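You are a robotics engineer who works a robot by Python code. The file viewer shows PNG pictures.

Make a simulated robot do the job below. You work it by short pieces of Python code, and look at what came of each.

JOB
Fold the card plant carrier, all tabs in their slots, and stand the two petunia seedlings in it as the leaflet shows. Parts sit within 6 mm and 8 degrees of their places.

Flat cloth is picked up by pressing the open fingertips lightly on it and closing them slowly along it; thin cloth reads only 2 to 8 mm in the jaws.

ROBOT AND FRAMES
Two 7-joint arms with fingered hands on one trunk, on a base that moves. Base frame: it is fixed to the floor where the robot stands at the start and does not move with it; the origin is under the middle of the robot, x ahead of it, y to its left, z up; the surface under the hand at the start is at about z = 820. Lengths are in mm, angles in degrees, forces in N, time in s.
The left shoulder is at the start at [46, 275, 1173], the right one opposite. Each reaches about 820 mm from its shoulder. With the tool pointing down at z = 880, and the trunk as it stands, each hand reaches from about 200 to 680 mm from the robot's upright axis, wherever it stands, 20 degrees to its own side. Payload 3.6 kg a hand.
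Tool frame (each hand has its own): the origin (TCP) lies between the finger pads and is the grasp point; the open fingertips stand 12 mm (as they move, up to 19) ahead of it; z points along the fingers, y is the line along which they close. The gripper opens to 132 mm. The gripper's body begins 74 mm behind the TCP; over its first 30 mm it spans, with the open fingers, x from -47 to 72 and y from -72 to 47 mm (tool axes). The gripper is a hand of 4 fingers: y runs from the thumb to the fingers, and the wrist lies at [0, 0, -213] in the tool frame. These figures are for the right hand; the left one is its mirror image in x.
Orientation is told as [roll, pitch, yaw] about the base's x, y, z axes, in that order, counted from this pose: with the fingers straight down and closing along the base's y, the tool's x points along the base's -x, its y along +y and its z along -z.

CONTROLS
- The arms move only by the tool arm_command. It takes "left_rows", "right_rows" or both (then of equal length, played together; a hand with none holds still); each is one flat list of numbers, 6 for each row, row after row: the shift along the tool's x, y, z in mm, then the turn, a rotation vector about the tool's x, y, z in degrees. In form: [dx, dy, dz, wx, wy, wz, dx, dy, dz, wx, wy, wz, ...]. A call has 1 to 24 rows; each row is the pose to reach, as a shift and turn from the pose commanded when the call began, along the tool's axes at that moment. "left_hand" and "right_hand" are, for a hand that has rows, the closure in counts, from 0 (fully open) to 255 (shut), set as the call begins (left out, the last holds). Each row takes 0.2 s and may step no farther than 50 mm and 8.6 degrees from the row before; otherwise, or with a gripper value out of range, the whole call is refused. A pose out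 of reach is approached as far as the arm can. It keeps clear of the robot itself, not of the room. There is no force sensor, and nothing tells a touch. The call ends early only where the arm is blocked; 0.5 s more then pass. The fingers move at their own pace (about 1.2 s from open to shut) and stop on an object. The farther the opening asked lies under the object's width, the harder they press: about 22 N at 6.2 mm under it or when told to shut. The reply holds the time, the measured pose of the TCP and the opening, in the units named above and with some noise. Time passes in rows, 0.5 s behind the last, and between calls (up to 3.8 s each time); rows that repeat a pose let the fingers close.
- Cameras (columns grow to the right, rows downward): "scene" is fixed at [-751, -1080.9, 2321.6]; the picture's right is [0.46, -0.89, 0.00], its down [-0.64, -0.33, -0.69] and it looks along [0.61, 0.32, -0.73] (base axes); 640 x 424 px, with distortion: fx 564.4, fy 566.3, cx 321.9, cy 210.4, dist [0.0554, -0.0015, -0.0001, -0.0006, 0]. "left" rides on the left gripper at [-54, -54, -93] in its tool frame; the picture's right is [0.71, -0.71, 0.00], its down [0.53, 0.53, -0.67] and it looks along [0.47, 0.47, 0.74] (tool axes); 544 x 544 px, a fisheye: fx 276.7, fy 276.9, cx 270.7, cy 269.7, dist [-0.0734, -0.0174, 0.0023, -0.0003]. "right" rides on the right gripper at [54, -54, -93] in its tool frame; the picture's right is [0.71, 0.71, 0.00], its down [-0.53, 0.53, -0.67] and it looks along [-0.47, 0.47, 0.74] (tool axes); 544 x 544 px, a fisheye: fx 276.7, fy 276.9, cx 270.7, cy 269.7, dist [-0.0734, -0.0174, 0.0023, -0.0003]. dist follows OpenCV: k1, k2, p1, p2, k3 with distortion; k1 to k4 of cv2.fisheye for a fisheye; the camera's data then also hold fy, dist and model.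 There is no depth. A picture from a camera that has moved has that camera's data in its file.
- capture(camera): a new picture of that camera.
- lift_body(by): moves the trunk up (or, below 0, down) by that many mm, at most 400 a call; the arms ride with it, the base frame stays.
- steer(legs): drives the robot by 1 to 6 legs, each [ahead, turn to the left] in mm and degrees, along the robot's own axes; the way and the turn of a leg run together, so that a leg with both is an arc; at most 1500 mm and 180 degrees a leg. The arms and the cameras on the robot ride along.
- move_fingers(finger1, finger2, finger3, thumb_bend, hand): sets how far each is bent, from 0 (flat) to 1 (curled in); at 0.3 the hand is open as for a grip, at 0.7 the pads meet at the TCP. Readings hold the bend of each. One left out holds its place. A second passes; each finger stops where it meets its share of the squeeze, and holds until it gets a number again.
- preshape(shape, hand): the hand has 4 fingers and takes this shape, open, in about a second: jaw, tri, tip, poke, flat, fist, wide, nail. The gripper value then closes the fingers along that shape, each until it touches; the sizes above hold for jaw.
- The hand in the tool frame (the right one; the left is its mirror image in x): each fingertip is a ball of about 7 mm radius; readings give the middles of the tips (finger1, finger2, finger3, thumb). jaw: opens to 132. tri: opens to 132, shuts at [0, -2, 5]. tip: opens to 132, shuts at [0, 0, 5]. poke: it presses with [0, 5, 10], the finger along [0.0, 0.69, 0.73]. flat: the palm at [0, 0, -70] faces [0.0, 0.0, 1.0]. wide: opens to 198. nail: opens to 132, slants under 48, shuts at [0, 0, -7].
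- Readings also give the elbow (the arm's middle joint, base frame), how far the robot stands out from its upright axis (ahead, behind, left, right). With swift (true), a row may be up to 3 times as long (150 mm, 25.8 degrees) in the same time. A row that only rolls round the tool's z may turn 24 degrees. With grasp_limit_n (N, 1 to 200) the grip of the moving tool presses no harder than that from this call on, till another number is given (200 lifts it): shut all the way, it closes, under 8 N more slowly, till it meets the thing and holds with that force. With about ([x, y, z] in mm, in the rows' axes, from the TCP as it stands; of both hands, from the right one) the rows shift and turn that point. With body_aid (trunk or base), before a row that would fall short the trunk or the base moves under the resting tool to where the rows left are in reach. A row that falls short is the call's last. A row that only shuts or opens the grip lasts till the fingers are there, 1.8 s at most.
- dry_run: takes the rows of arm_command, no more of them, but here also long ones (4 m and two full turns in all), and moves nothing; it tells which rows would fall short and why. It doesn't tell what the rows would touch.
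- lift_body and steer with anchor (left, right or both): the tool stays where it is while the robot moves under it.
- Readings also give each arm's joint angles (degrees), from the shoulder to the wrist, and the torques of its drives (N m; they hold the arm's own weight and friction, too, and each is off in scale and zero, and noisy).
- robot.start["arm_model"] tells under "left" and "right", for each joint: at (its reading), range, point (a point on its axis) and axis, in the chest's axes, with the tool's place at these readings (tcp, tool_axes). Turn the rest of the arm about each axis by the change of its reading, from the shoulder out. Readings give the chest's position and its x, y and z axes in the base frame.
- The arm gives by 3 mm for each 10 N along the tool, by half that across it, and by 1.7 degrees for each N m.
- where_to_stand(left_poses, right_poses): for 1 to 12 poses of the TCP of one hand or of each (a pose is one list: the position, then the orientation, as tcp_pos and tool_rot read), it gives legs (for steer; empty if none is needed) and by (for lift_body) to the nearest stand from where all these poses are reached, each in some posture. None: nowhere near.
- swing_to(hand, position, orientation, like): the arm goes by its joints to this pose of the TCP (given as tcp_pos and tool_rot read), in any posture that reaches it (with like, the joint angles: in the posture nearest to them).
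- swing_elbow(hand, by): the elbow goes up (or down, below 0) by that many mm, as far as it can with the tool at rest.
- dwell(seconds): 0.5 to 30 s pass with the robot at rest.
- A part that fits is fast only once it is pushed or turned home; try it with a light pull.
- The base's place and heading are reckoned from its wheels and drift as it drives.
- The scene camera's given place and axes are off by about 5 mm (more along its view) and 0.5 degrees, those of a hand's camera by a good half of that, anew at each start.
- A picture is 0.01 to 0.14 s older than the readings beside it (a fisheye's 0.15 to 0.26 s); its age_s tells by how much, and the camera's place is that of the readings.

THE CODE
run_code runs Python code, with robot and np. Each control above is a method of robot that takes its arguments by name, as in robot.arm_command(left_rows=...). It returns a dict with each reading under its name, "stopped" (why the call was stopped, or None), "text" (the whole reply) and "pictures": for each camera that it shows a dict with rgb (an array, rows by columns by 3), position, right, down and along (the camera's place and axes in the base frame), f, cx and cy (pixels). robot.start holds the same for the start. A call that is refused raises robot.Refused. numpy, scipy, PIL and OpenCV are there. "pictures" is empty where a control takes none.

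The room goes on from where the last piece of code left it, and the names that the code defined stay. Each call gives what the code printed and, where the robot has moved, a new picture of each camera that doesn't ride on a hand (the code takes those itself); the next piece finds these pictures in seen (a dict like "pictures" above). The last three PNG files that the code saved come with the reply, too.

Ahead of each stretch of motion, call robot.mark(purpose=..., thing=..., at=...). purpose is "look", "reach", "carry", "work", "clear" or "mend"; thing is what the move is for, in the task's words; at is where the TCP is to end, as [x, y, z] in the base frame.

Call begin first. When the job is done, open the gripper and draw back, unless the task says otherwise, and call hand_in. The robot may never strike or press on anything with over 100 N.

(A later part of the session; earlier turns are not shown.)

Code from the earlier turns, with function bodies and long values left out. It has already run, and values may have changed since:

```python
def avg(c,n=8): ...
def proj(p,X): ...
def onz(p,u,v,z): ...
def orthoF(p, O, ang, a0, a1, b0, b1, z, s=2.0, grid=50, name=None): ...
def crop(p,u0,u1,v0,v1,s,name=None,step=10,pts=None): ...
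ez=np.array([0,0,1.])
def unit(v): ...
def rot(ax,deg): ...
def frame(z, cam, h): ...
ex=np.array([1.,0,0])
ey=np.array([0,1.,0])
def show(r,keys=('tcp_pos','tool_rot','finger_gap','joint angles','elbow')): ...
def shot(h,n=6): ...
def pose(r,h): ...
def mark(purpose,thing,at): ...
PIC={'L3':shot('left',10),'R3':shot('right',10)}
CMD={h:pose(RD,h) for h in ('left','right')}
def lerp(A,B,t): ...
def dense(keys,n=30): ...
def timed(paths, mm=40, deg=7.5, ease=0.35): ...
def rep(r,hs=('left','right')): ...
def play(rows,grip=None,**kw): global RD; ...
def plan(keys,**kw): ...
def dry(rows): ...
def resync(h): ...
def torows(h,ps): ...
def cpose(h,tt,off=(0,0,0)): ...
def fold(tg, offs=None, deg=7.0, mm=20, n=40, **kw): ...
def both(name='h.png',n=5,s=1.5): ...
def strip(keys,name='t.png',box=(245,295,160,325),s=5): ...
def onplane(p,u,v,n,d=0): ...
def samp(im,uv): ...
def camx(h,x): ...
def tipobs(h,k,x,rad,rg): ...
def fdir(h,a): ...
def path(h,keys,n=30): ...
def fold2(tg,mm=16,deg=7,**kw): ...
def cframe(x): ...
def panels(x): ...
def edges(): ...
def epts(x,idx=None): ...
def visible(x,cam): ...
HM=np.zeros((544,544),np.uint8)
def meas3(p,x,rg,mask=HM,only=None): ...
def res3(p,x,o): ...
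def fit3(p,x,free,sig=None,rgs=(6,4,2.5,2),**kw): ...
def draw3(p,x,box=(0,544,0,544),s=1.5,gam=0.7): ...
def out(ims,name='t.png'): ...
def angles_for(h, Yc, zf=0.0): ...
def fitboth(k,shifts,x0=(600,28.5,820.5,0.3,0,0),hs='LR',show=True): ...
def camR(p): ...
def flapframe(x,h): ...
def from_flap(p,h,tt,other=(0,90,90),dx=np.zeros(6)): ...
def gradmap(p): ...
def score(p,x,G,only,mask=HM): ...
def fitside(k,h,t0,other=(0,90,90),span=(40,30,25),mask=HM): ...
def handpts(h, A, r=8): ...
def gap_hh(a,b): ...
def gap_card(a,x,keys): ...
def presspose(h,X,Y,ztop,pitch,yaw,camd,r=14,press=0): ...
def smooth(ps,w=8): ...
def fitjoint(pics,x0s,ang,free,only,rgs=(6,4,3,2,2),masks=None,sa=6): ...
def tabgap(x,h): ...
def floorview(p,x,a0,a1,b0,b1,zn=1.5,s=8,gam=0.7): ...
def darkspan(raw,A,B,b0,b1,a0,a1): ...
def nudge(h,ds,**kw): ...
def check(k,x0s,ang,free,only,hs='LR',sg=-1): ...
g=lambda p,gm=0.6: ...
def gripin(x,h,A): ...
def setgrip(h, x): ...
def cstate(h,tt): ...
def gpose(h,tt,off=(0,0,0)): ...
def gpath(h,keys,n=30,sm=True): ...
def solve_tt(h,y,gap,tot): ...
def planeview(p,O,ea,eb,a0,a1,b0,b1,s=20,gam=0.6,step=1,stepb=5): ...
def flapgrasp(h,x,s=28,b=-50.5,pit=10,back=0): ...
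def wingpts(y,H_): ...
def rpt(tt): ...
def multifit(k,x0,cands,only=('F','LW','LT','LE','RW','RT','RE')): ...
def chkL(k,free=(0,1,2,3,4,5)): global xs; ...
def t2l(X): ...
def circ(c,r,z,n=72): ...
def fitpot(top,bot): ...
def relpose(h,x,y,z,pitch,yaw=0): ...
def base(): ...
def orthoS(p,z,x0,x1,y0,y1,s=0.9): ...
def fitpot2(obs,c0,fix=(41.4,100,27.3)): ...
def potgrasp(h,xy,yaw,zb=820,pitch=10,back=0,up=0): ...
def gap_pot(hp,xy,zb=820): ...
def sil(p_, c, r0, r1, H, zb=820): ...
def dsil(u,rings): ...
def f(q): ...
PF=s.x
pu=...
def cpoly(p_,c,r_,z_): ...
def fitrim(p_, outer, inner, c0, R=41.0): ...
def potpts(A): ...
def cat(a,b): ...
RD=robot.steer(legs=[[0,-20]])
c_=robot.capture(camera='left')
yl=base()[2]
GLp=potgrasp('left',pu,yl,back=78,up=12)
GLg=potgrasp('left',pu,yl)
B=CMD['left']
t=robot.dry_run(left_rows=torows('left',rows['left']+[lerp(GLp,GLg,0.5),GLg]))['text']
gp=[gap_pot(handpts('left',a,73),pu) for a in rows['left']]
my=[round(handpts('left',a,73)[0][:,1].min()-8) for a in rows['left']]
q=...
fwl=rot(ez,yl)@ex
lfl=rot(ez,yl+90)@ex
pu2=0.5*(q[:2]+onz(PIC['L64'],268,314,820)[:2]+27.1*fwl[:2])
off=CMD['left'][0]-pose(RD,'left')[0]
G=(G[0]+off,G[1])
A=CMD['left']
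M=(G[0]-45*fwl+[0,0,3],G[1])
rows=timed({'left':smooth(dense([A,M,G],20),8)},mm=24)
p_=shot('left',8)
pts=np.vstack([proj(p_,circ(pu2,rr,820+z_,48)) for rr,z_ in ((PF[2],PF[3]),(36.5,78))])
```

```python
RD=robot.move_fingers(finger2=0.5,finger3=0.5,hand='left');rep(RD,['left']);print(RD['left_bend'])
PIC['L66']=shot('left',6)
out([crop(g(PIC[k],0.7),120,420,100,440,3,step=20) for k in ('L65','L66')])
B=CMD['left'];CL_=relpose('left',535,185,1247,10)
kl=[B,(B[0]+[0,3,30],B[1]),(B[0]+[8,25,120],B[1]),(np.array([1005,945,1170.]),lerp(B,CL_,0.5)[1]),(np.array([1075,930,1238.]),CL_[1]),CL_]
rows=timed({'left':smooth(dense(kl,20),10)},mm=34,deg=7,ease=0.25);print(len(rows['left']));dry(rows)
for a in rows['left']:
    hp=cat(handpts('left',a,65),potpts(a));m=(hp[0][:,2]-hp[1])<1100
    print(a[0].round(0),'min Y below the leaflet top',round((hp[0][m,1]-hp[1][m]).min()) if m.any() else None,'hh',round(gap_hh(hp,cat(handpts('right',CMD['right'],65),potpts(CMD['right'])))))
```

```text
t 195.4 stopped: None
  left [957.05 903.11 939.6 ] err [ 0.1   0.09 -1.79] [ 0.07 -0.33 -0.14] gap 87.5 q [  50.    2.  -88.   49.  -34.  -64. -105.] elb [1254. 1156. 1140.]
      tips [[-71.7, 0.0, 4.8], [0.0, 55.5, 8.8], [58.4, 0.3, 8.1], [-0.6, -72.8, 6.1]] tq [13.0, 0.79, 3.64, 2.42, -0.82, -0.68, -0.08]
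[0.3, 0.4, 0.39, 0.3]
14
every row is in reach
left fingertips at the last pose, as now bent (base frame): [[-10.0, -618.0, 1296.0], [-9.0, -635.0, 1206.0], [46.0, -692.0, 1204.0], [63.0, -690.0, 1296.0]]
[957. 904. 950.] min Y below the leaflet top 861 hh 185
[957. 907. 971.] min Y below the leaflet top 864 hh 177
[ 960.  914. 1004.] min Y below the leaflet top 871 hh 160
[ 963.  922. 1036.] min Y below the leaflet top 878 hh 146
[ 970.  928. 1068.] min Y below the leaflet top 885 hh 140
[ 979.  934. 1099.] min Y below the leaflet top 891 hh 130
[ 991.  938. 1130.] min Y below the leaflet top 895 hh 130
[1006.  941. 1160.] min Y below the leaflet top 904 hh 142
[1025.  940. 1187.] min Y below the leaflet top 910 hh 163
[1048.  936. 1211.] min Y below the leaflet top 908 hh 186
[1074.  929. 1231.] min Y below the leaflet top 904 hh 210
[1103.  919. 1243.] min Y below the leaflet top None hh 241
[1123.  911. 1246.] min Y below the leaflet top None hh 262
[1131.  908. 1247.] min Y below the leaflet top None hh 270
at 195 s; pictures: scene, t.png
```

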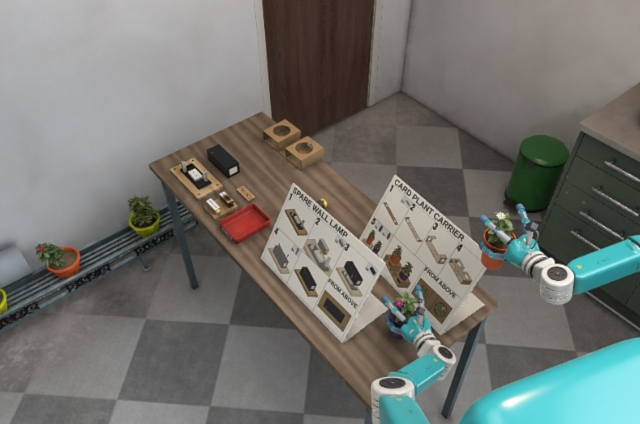

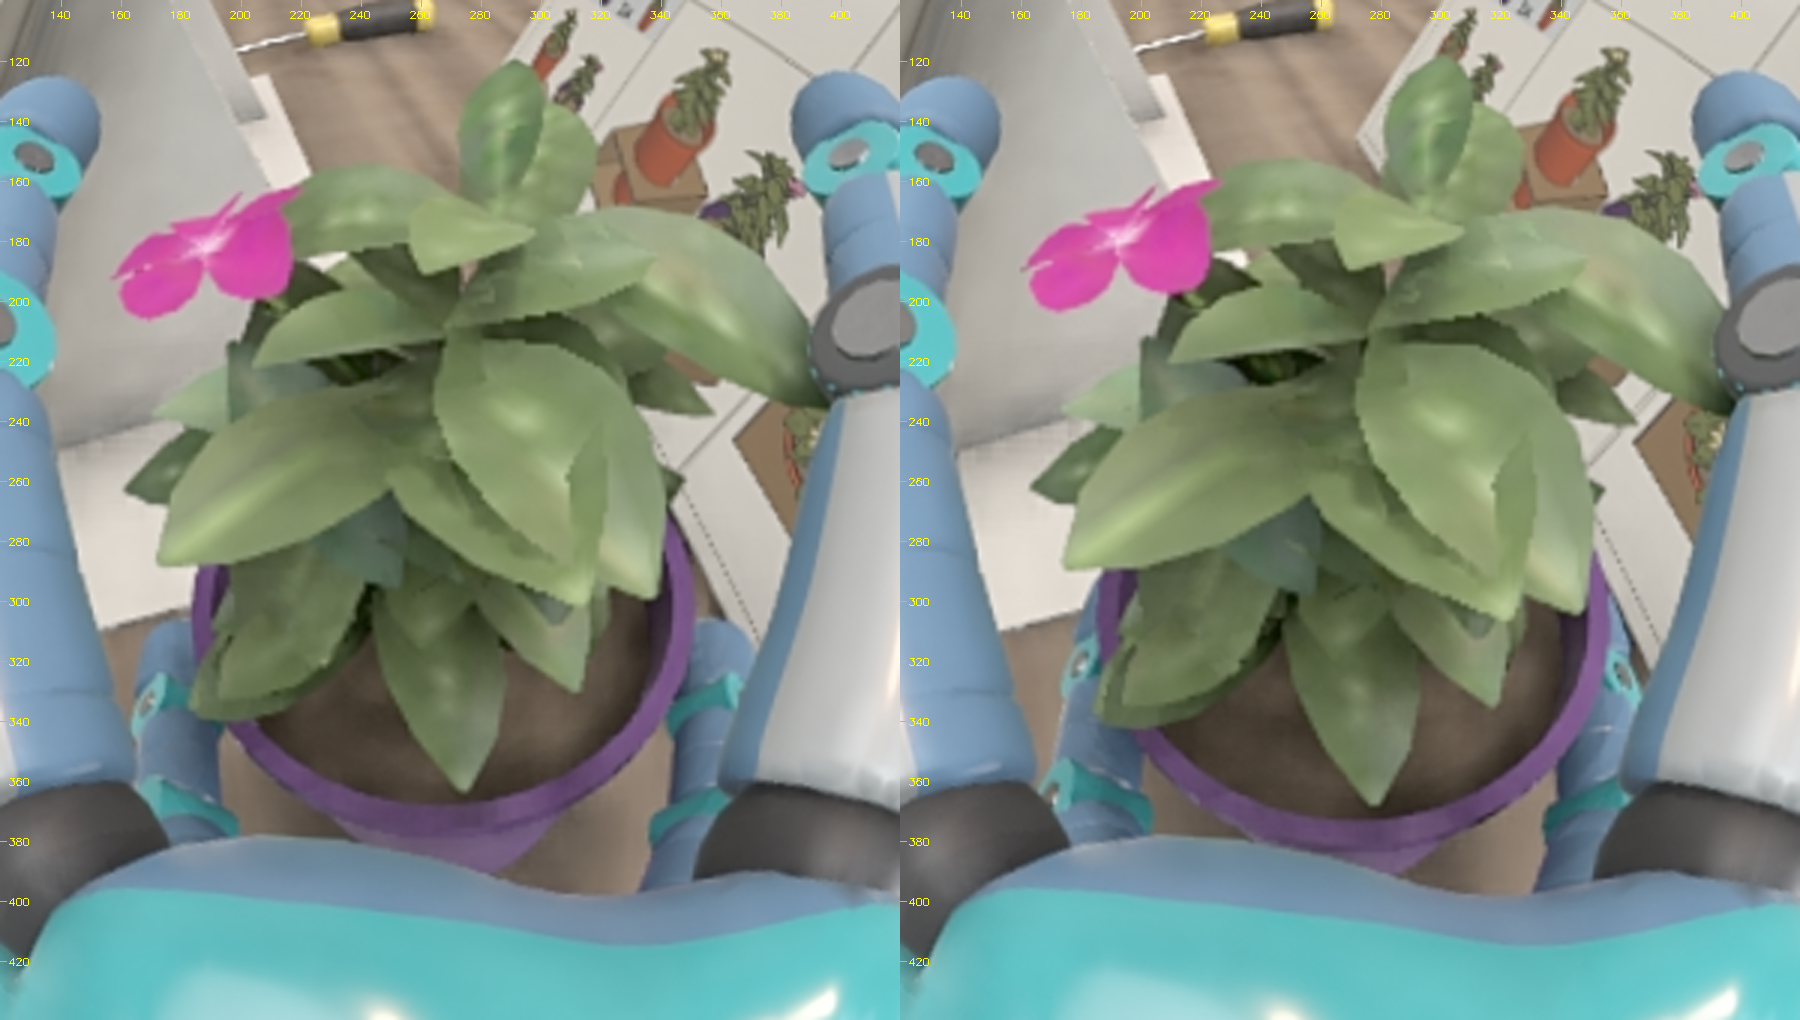

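```python
mark('carry','purple petunia seedling',[597,114,943])
r=play(rows);print(RD['left_bend'],RD['stands out'],base())
l,r_=both('h.png',6,1.7);PIC['L67'],PIC['R67']=l,r_
S7=avg('scene',8)
out([orthoF(p_,[0,0],180,-1400,-400,-1300,-500,820,s=0.9,grid=100) for p_ in (l,r_)])
```

```text
t 198.6 stopped: None
  left [1129.12  907.88 1245.6 ] err [-1.49  0.13 -1.4 ] [ 0.07 -0.33 -0.24] gap 87.5 q [  60.   54.  -67.  129.   -4.  -85. -137.] elb [1481. 1075. 1292.]
      tips [[-71.7, 0.0, 4.8], [0.0, 55.5, 8.8], [58.4, 0.3, 8.1], [-0.6, -72.8, 6.1]] tq [11.79, 6.19, 6.73, 2.2, -1.04, -0.14, -0.04]
[0.3, 0.4, 0.39, 0.3] [560.0, 260.0, 536.0, 539.0] [1113.97 1473.54 -107.4 ]
at 199 s; pictures: scene, h.png, t.png
```

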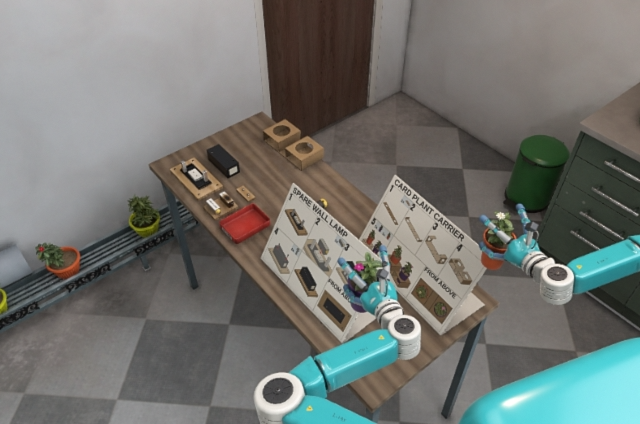

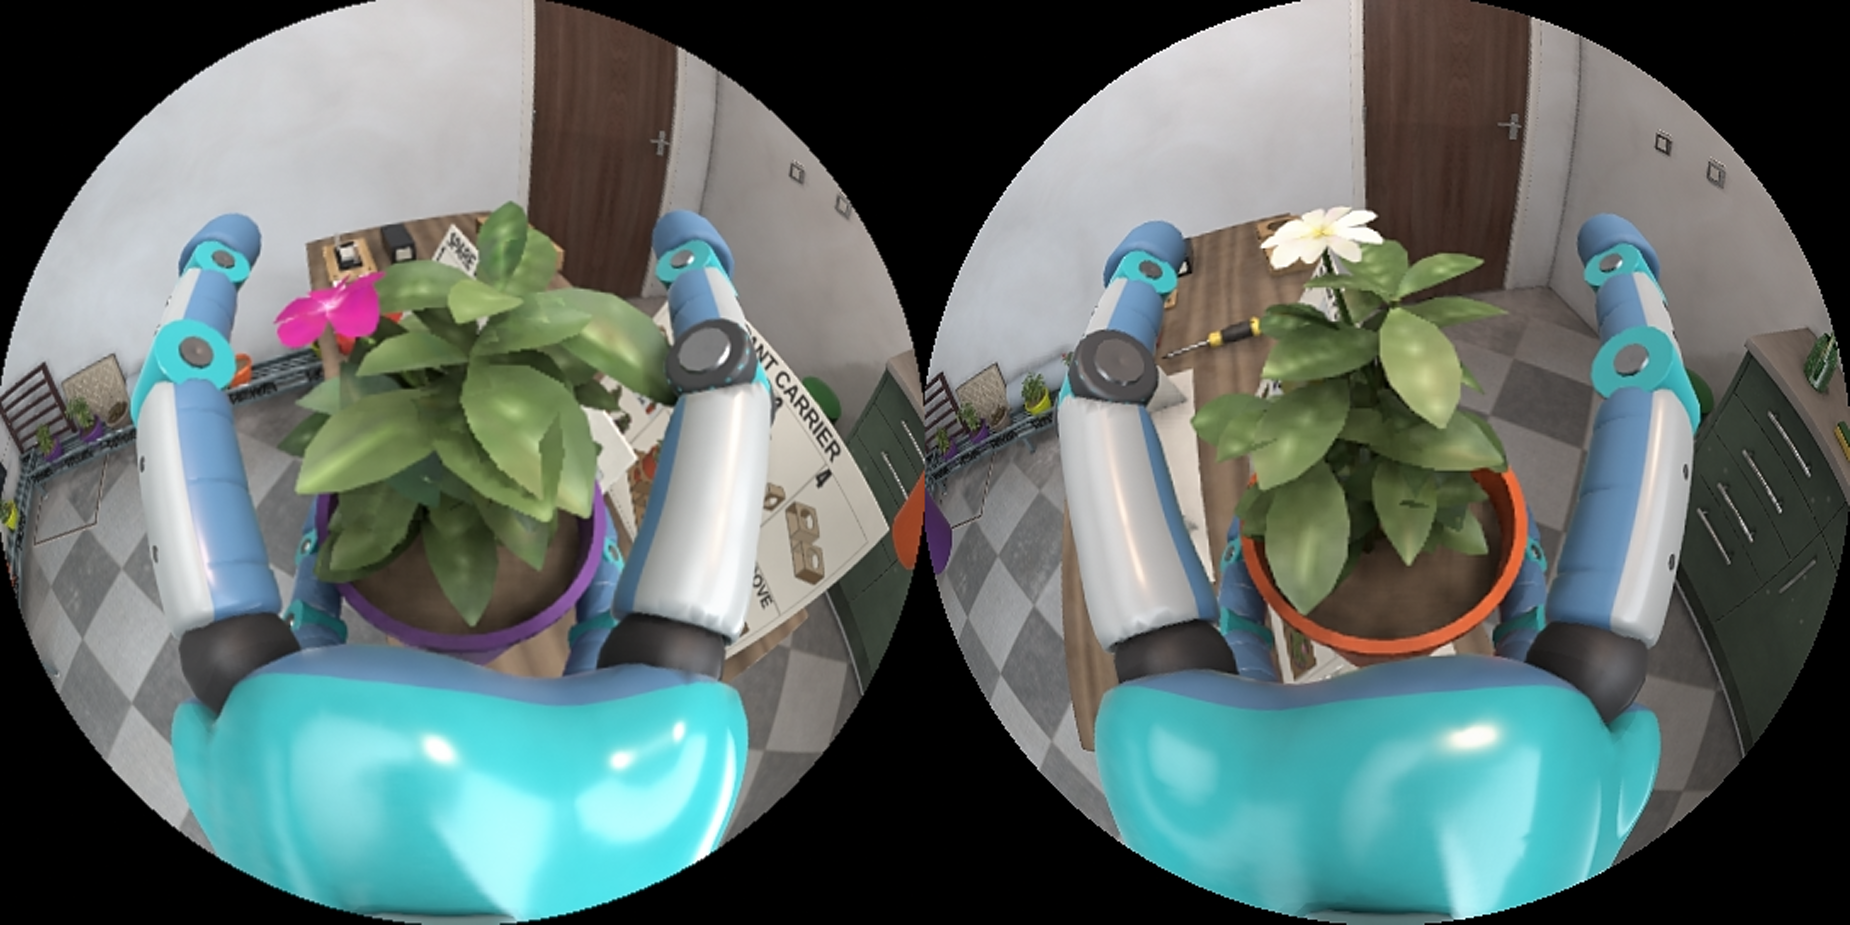

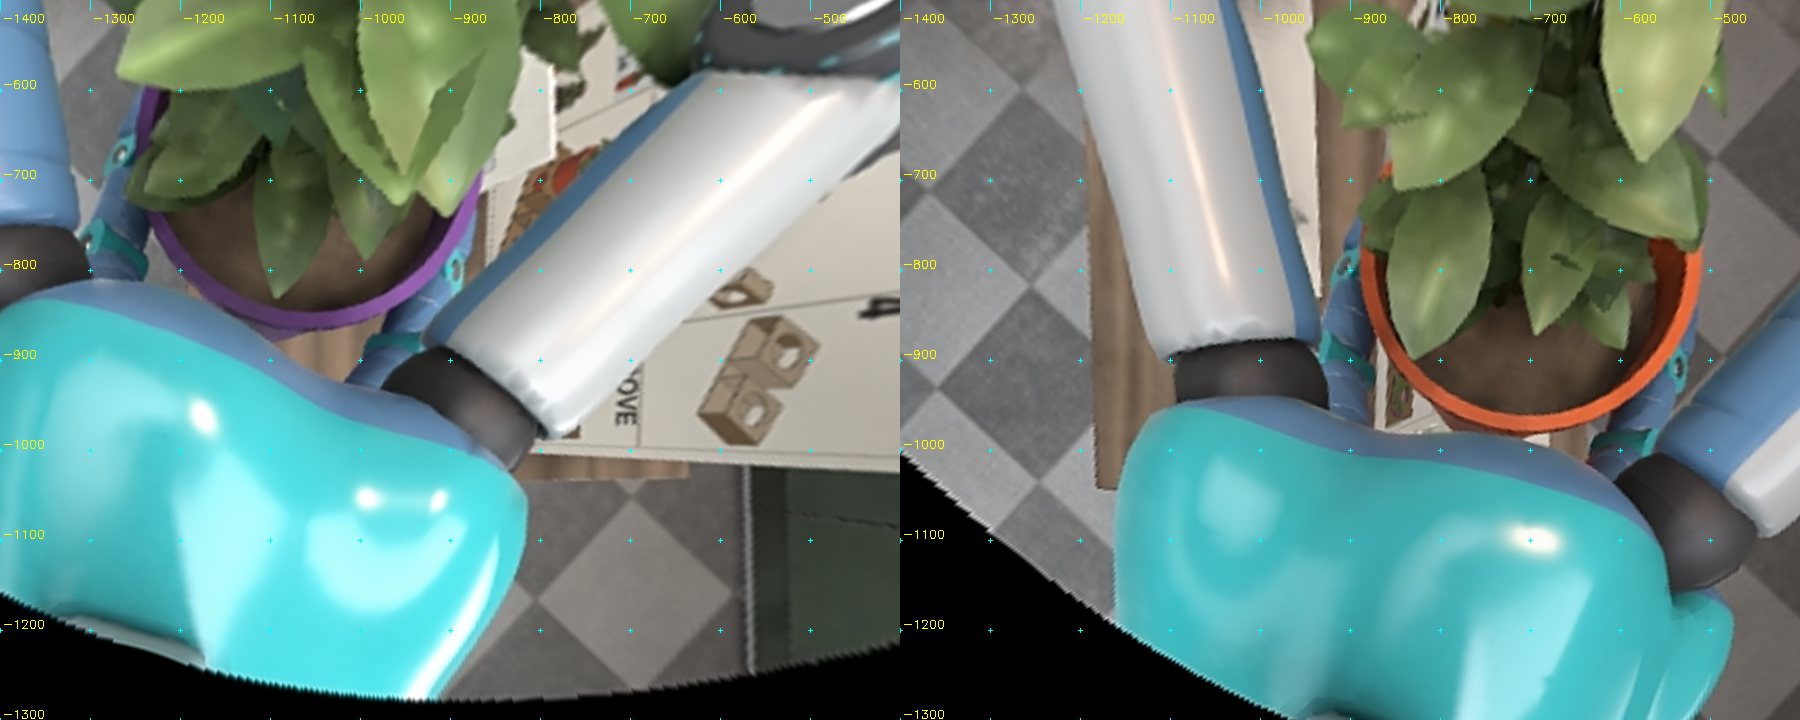

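```python
mark('carry','petunia seedlings',[598,42,1247])
RD=robot.steer(legs=[[0,-71],[545,0],[628,90]]);show(RD);print(base(),RD['left_bend'],RD['right_bend'])
for h in ('left','right'): resync(h)
```

```text
t 209.4 stopped None base [858.7, -1217.8, 63.6] out [560.0, 260.0, 537.0, 538.0]
  left [928.1, -653.2, 1248.7] [-75.9, -44.1, 143.6] 87.5 [60.3, 54.3, -66.7, 129.5, -4.5, -85.2, -136.5] [554.7, -762.1, 1288.8]
  right [1267.5, -820.3, 1245.0] [-75.4, 43.9, 163.8] 88.0 [71.3, 56.7, -79.3, 129.2, -1.5, -86.0, -126.2] [1408.8, -1169.4, 1336.3]
[ 126.82 1003.82  -88.5 ] [0.3, 0.41, 0.39, 0.3] [0.29, 0.39, 0.4, 0.32]
at 209 s; pictures: scene
```

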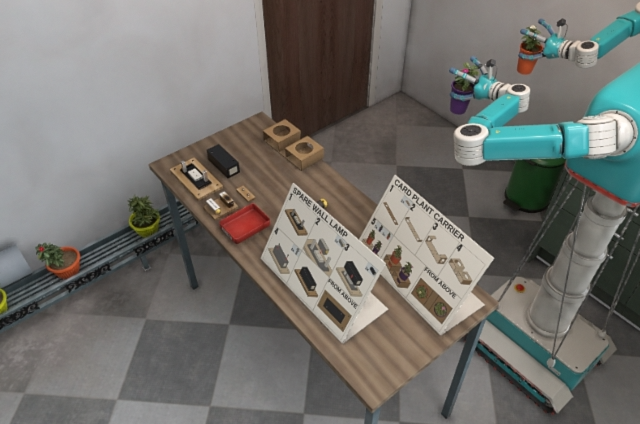

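```python
S8=avg('scene',8)
out([orthoS(S8,z_,-400,700,500,1450,0.82)[0] for z_ in (0,150)],'t.png')
l,r_=both('h.png',3,1.4)
```

```text
at 209 s; pictures: t.png, h.png
```

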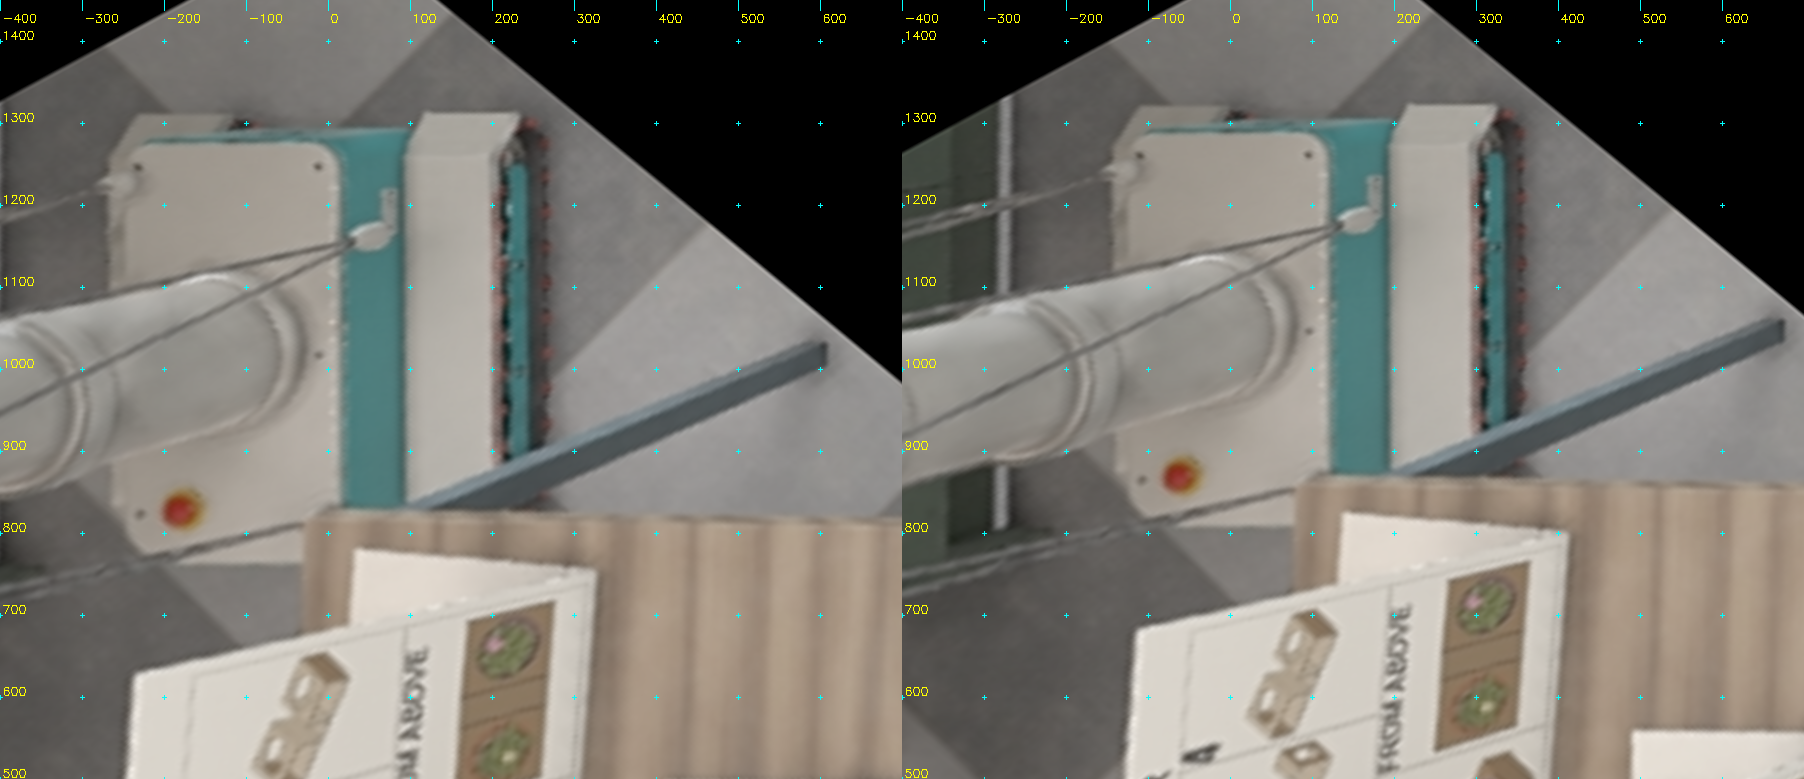

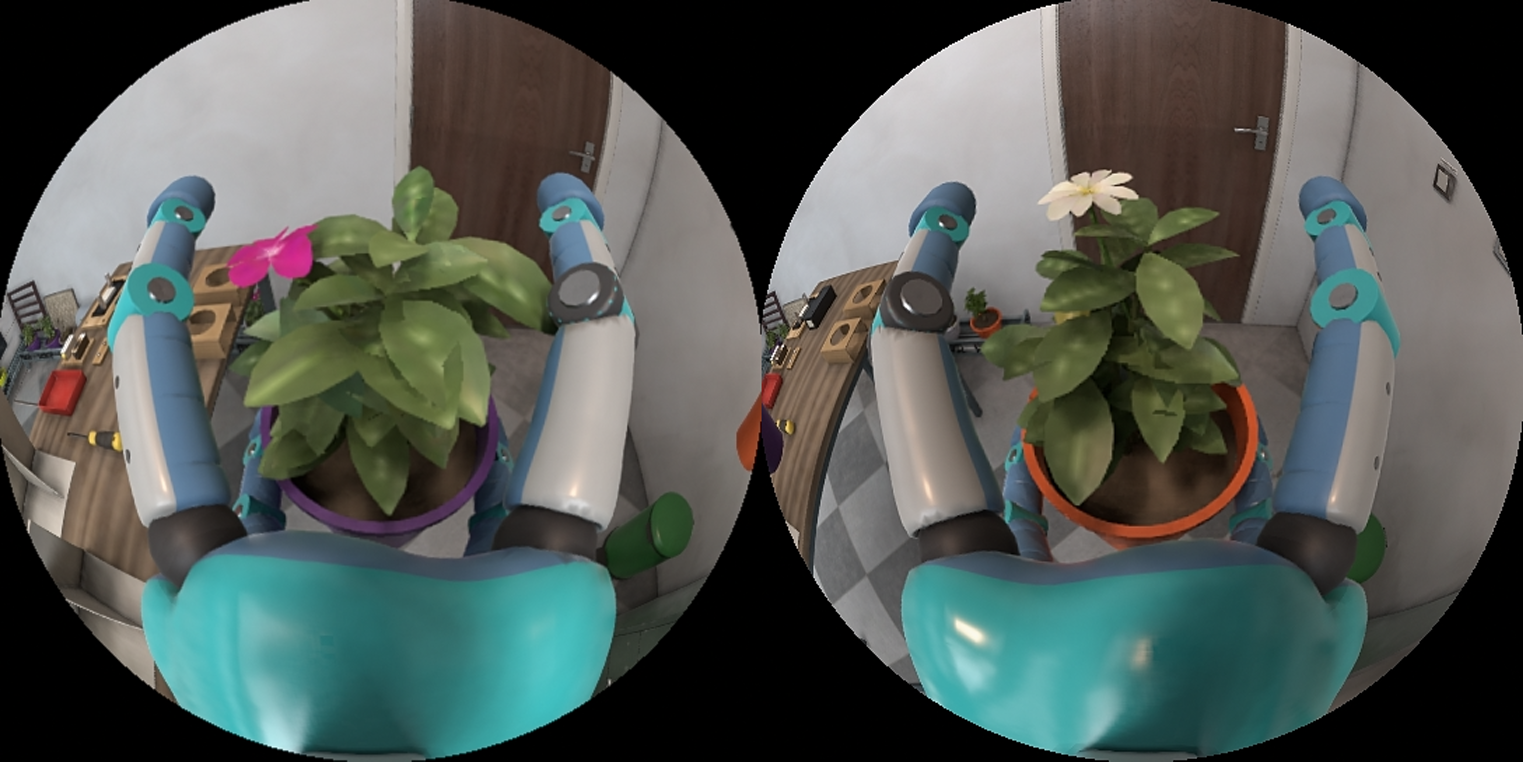

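```python
mark('carry','petunia seedlings',[598,42,1247])
RD=robot.steer(legs=[[925,2.5],[0,88]]);show(RD);print(base(),RD['left_bend'],RD['right_bend'])
for h in ('left','right'): resync(h)
```

```text
t 218.7 stopped None base [1294.3, -307.8, 153.9] out [561.0, 254.0, 543.0, 532.0]
  left [723.9, -250.5, 1244.6] [-75.9, -44.0, -126.1] 87.5 [60.0, 54.9, -66.7, 129.6, -4.5, -84.9, -136.4] [837.2, -618.4, 1291.1]
  right [889.9, 90.2, 1244.8] [-75.5, 44.0, -105.8] 88.0 [71.4, 56.1, -79.3, 128.9, -1.5, -86.3, -126.3] [1241.5, 236.7, 1338.4]
[167.67  -4.23   1.8 ] [0.3, 0.41, 0.39, 0.3] [0.29, 0.39, 0.4, 0.32]
at 219 s; pictures: scene
```

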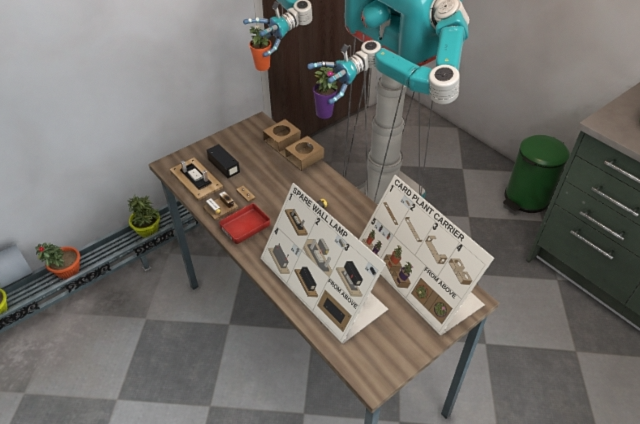

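```python
l,r_=both('h.png',6,1.7);PIC['L68'],PIC['R68']=l,r_
out([orthoF(p_,[0,0],-90,-400,400,400,1000,873,s=1.1,grid=100) for p_ in (l,r_)])
```

```text
at 220 s; pictures: h.png, t.png
```

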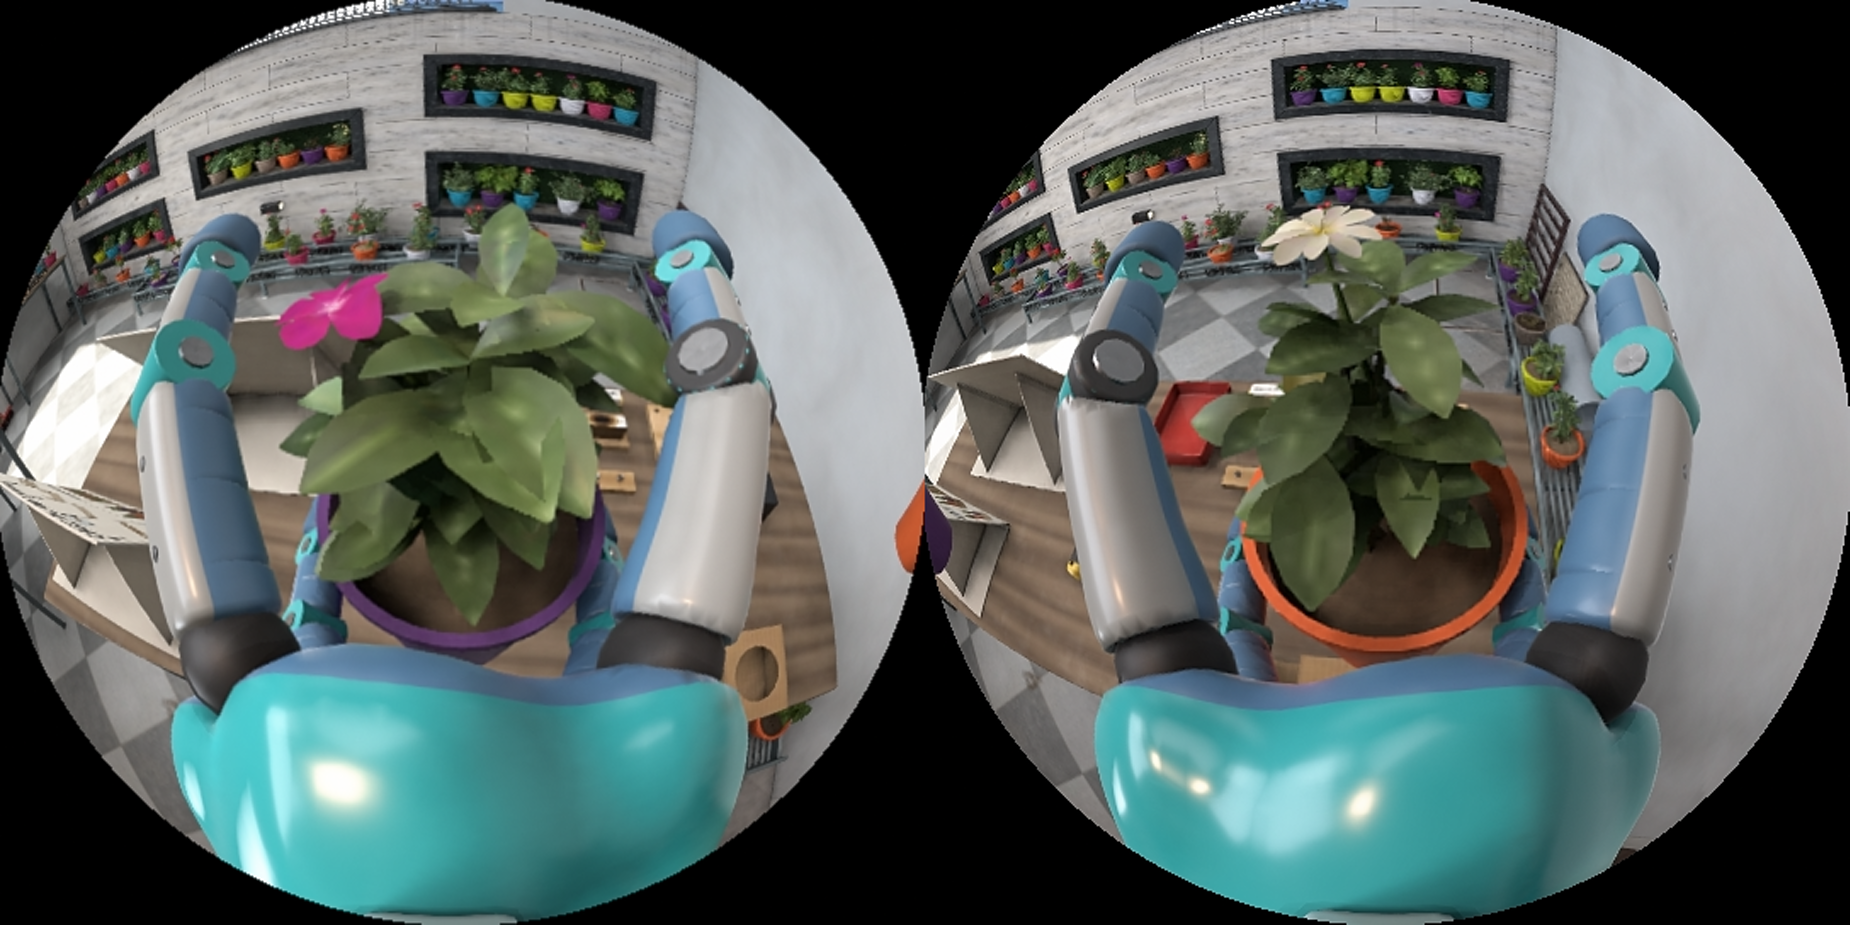

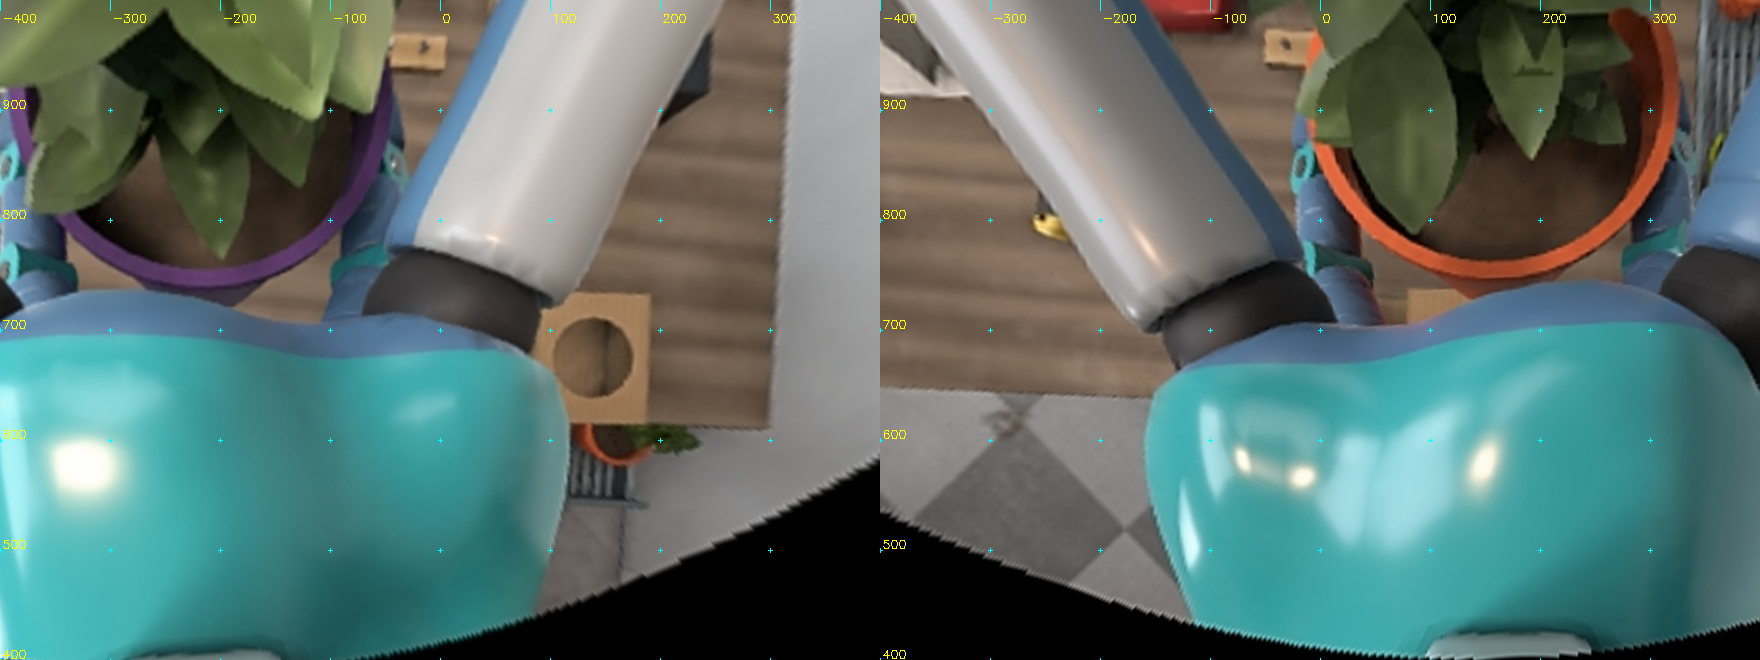

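```python
out([crop(g(PIC['L68'],0.6),175,370,260,400,4.6),crop(g(PIC['R68'],0.6),175,370,260,400,4.6)])
XC2=np.array([677,-64.5,822.5,-0.5,0,0,90,90.2,89,87,93.5,90])
xL2=fitjoint([PIC['L68']],[XC2[:6]],XC2[6:],[],['RT'],rgs=(5,3,2),masks=[np.ones((544,544),bool) if HM.dtype==bool and HM[270,270] and not HM[450,270] else HM]) if False else None
print(HM.dtype,HM[270,270],HM[450,270],HM[100,270])
```

```text
uint8 0 1 0
at 220 s; pictures: t.png
```

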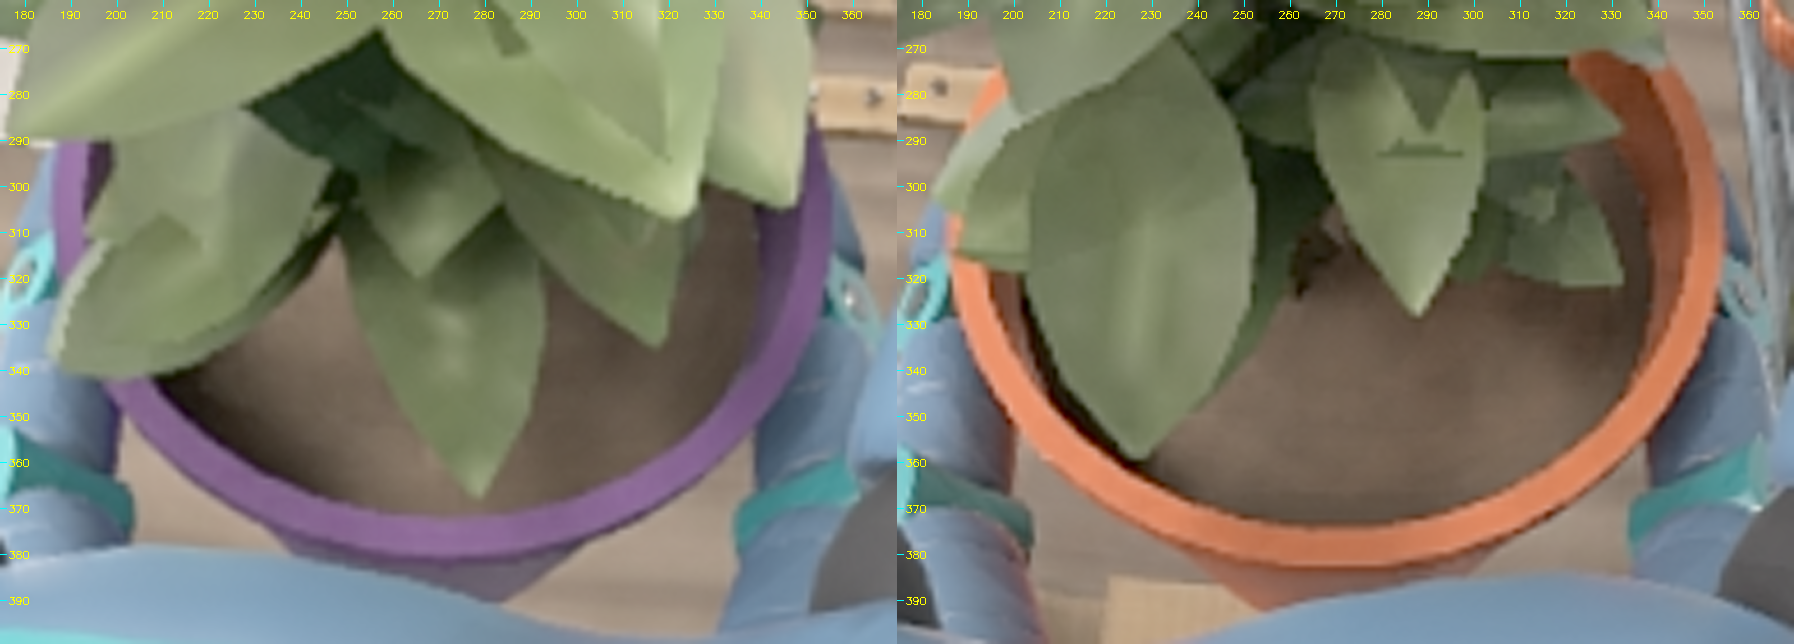

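```python
def camframe(p_): return p_['position'],np.stack([p_['right'],p_['down'],p_['along']],1)
qR=fitrim(PIC['R68'],[(186.5,312),(353.8,305),(342,274),(349,285),(197,275),(190,330),(350,332)],[(272,373),(240,367),(305,366.5),(210,347),(330,348)],[*pose(RD,'right')[0][:2],1226])
qL=fitrim(PIC['L68'],[(186,303),(355.8,305),(351.5,286),(187.5,291),(352,330)],[(272,371.7),(240,365.5),(305,365),(215,347),(330,347)],[*pose(RD,'left')[0][:2],1226])
INH={};INC={}
for h,q,k in (('right',qR,'R68'),('left',qL,'L68')):
    Am=pose(RD,h);INH[h]=Am[1].T@(q-Am[0]);c_,Rc_=camframe(PIC[k]);INC[h]=(np.linalg.solve(Rc_,q-c_),np.linalg.solve(Rc_,ez));print(h,q-Am[0],INH[h])
HP=99.5
def placepose(h,xy,zb,yaw,pitch=10):
    R_=frame(rot(ez,yaw)@rot(ey,pitch)@ex,ez,h);return np.r_[xy,zb+HP]-R_@INH[h],R_
hR=np.array([676.5,-136.]);hL=np.array([677.5,7.5]);hd=base()[2]
HVR=placepose('right',hR,898,hd+3);WL=placepose('left',[672,135],935,hd-8)
rows=plan({'right':[HVR],'left':[WL]},mm=34,deg=7,ease=0.25);print(len(rows['left']),HVR[0],WL[0])
DR_=placepose('right',hR,823,hd+3);DL_=placepose('left',hL,823,hd-12);HVL=placepose('left',hL,898,hd-12)
bk=lambda A_,d:(A_[0]-d*unit(A_[1][:,2]*[1,1,0]),A_[1])
print(robot.dry_run(right_rows=torows('right',rows['right']+[DR_,bk(DR_,40),bk(DR_,80),bk(DR_,80),bk(DR_,80),bk(DR_,80)]),left_rows=torows('left',rows['left']+[WL,WL,HVL,DL_,bk(DL_,40),bk(DL_,80)]))['text'])
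```

```text
[ 700.64 -168.4  1225.08] [-0.3 -0.   0.7 -0.1 -0.4  0.  -0.1 -0.   0.6 -0.8  0.4 -0. ]
[ 686.03  208.78 1230.01] [-0.4  0.1  0.6 -0.9 -0.1 -0.9 -0.3 -0.8  2.4  0.4]
right [-10.66  -1.66 -19.72] [-14.14  16.01  -6.98]
left [-12.55  -3.25 -14.59] [13.74  9.72 -9.89]
9 [ 686.93 -133.79 1017.29] [ 684.85  136.47 1049.12]
every row is in reach
left fingertips at the last pose, as now bent (base frame): [[848.0, -154.0, 986.0], [865.0, -151.0, 898.0], [915.0, -90.0, 895.0], [911.0, -73.0, 986.0]]
right fingertips at the last pose, as now bent (base frame): [[978.0, 73.0, 991.0], [985.0, 56.0, 901.0], [954.0, -16.0, 902.0], [938.0, -22.0, 991.0]]
at 220 s; pictures: scene
```

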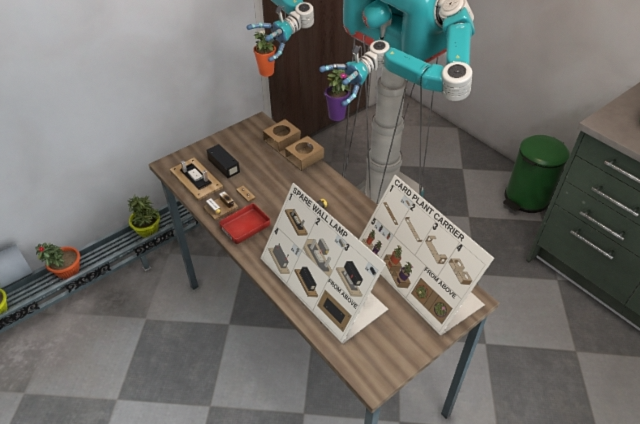

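```python
mark('carry','orange petunia seedling',DR_[0])
r=play(rows)
l,r_=both('h.png',8,1.7);PIC['L69'],PIC['R69']=l,r_
def potin(h,p_):
    c_,Rc_=camframe(p_);top=c_+Rc_@INC[h][0];ax=unit(Rc_@INC[h][1]);return top,top-HP*ax
print(potin('right',r_),potin('left',l))
out([draw3(l,XC2),draw3(r_,XC2)])
```

```text
t 221.8 stopped: None
  right [ 687.3  -136.79 1015.7 ] err [ 0.37 -3.   -1.59] [ 0.02  0.08 -0.32] gap 88.0 q [  51.   38.  -95.  104.  -32.  -81. -111.] elb [ 452. -403. 1194.]
      tips [[73.3, -0.3, 5.3], [-0.1, 56.3, 7.8], [-55.3, -0.1, 8.1], [0.1, -72.0, 5.5]] tq [14.02, 2.11, 4.59, 3.07, -0.86, -0.72, -0.03]
  left [ 685.83  135.47 1050.5 ] err [ 0.98 -1.    1.38] [ 0.04 -0.09 -0.12] gap 87.5 q [  46.   37.  -83.  106.  -34.  -73. -123.] elb [ 409.  425. 1178.]
      tips [[-71.7, 0.0, 4.8], [0.3, 53.6, 8.6], [58.4, 0.3, 8.1], [-0.6, -72.8, 6.1]] tq [11.22, 4.16, 5.56, 4.01, -0.99, -0.32, -0.06]
(array([ 676.95, -137.38,  996.27]), array([ 677.26, -137.86,  896.77])) (array([ 677.24,  136.26, 1032.07]), array([677.35, 136.54, 932.57]))
at 222 s; pictures: scene, h.png, t.png
```

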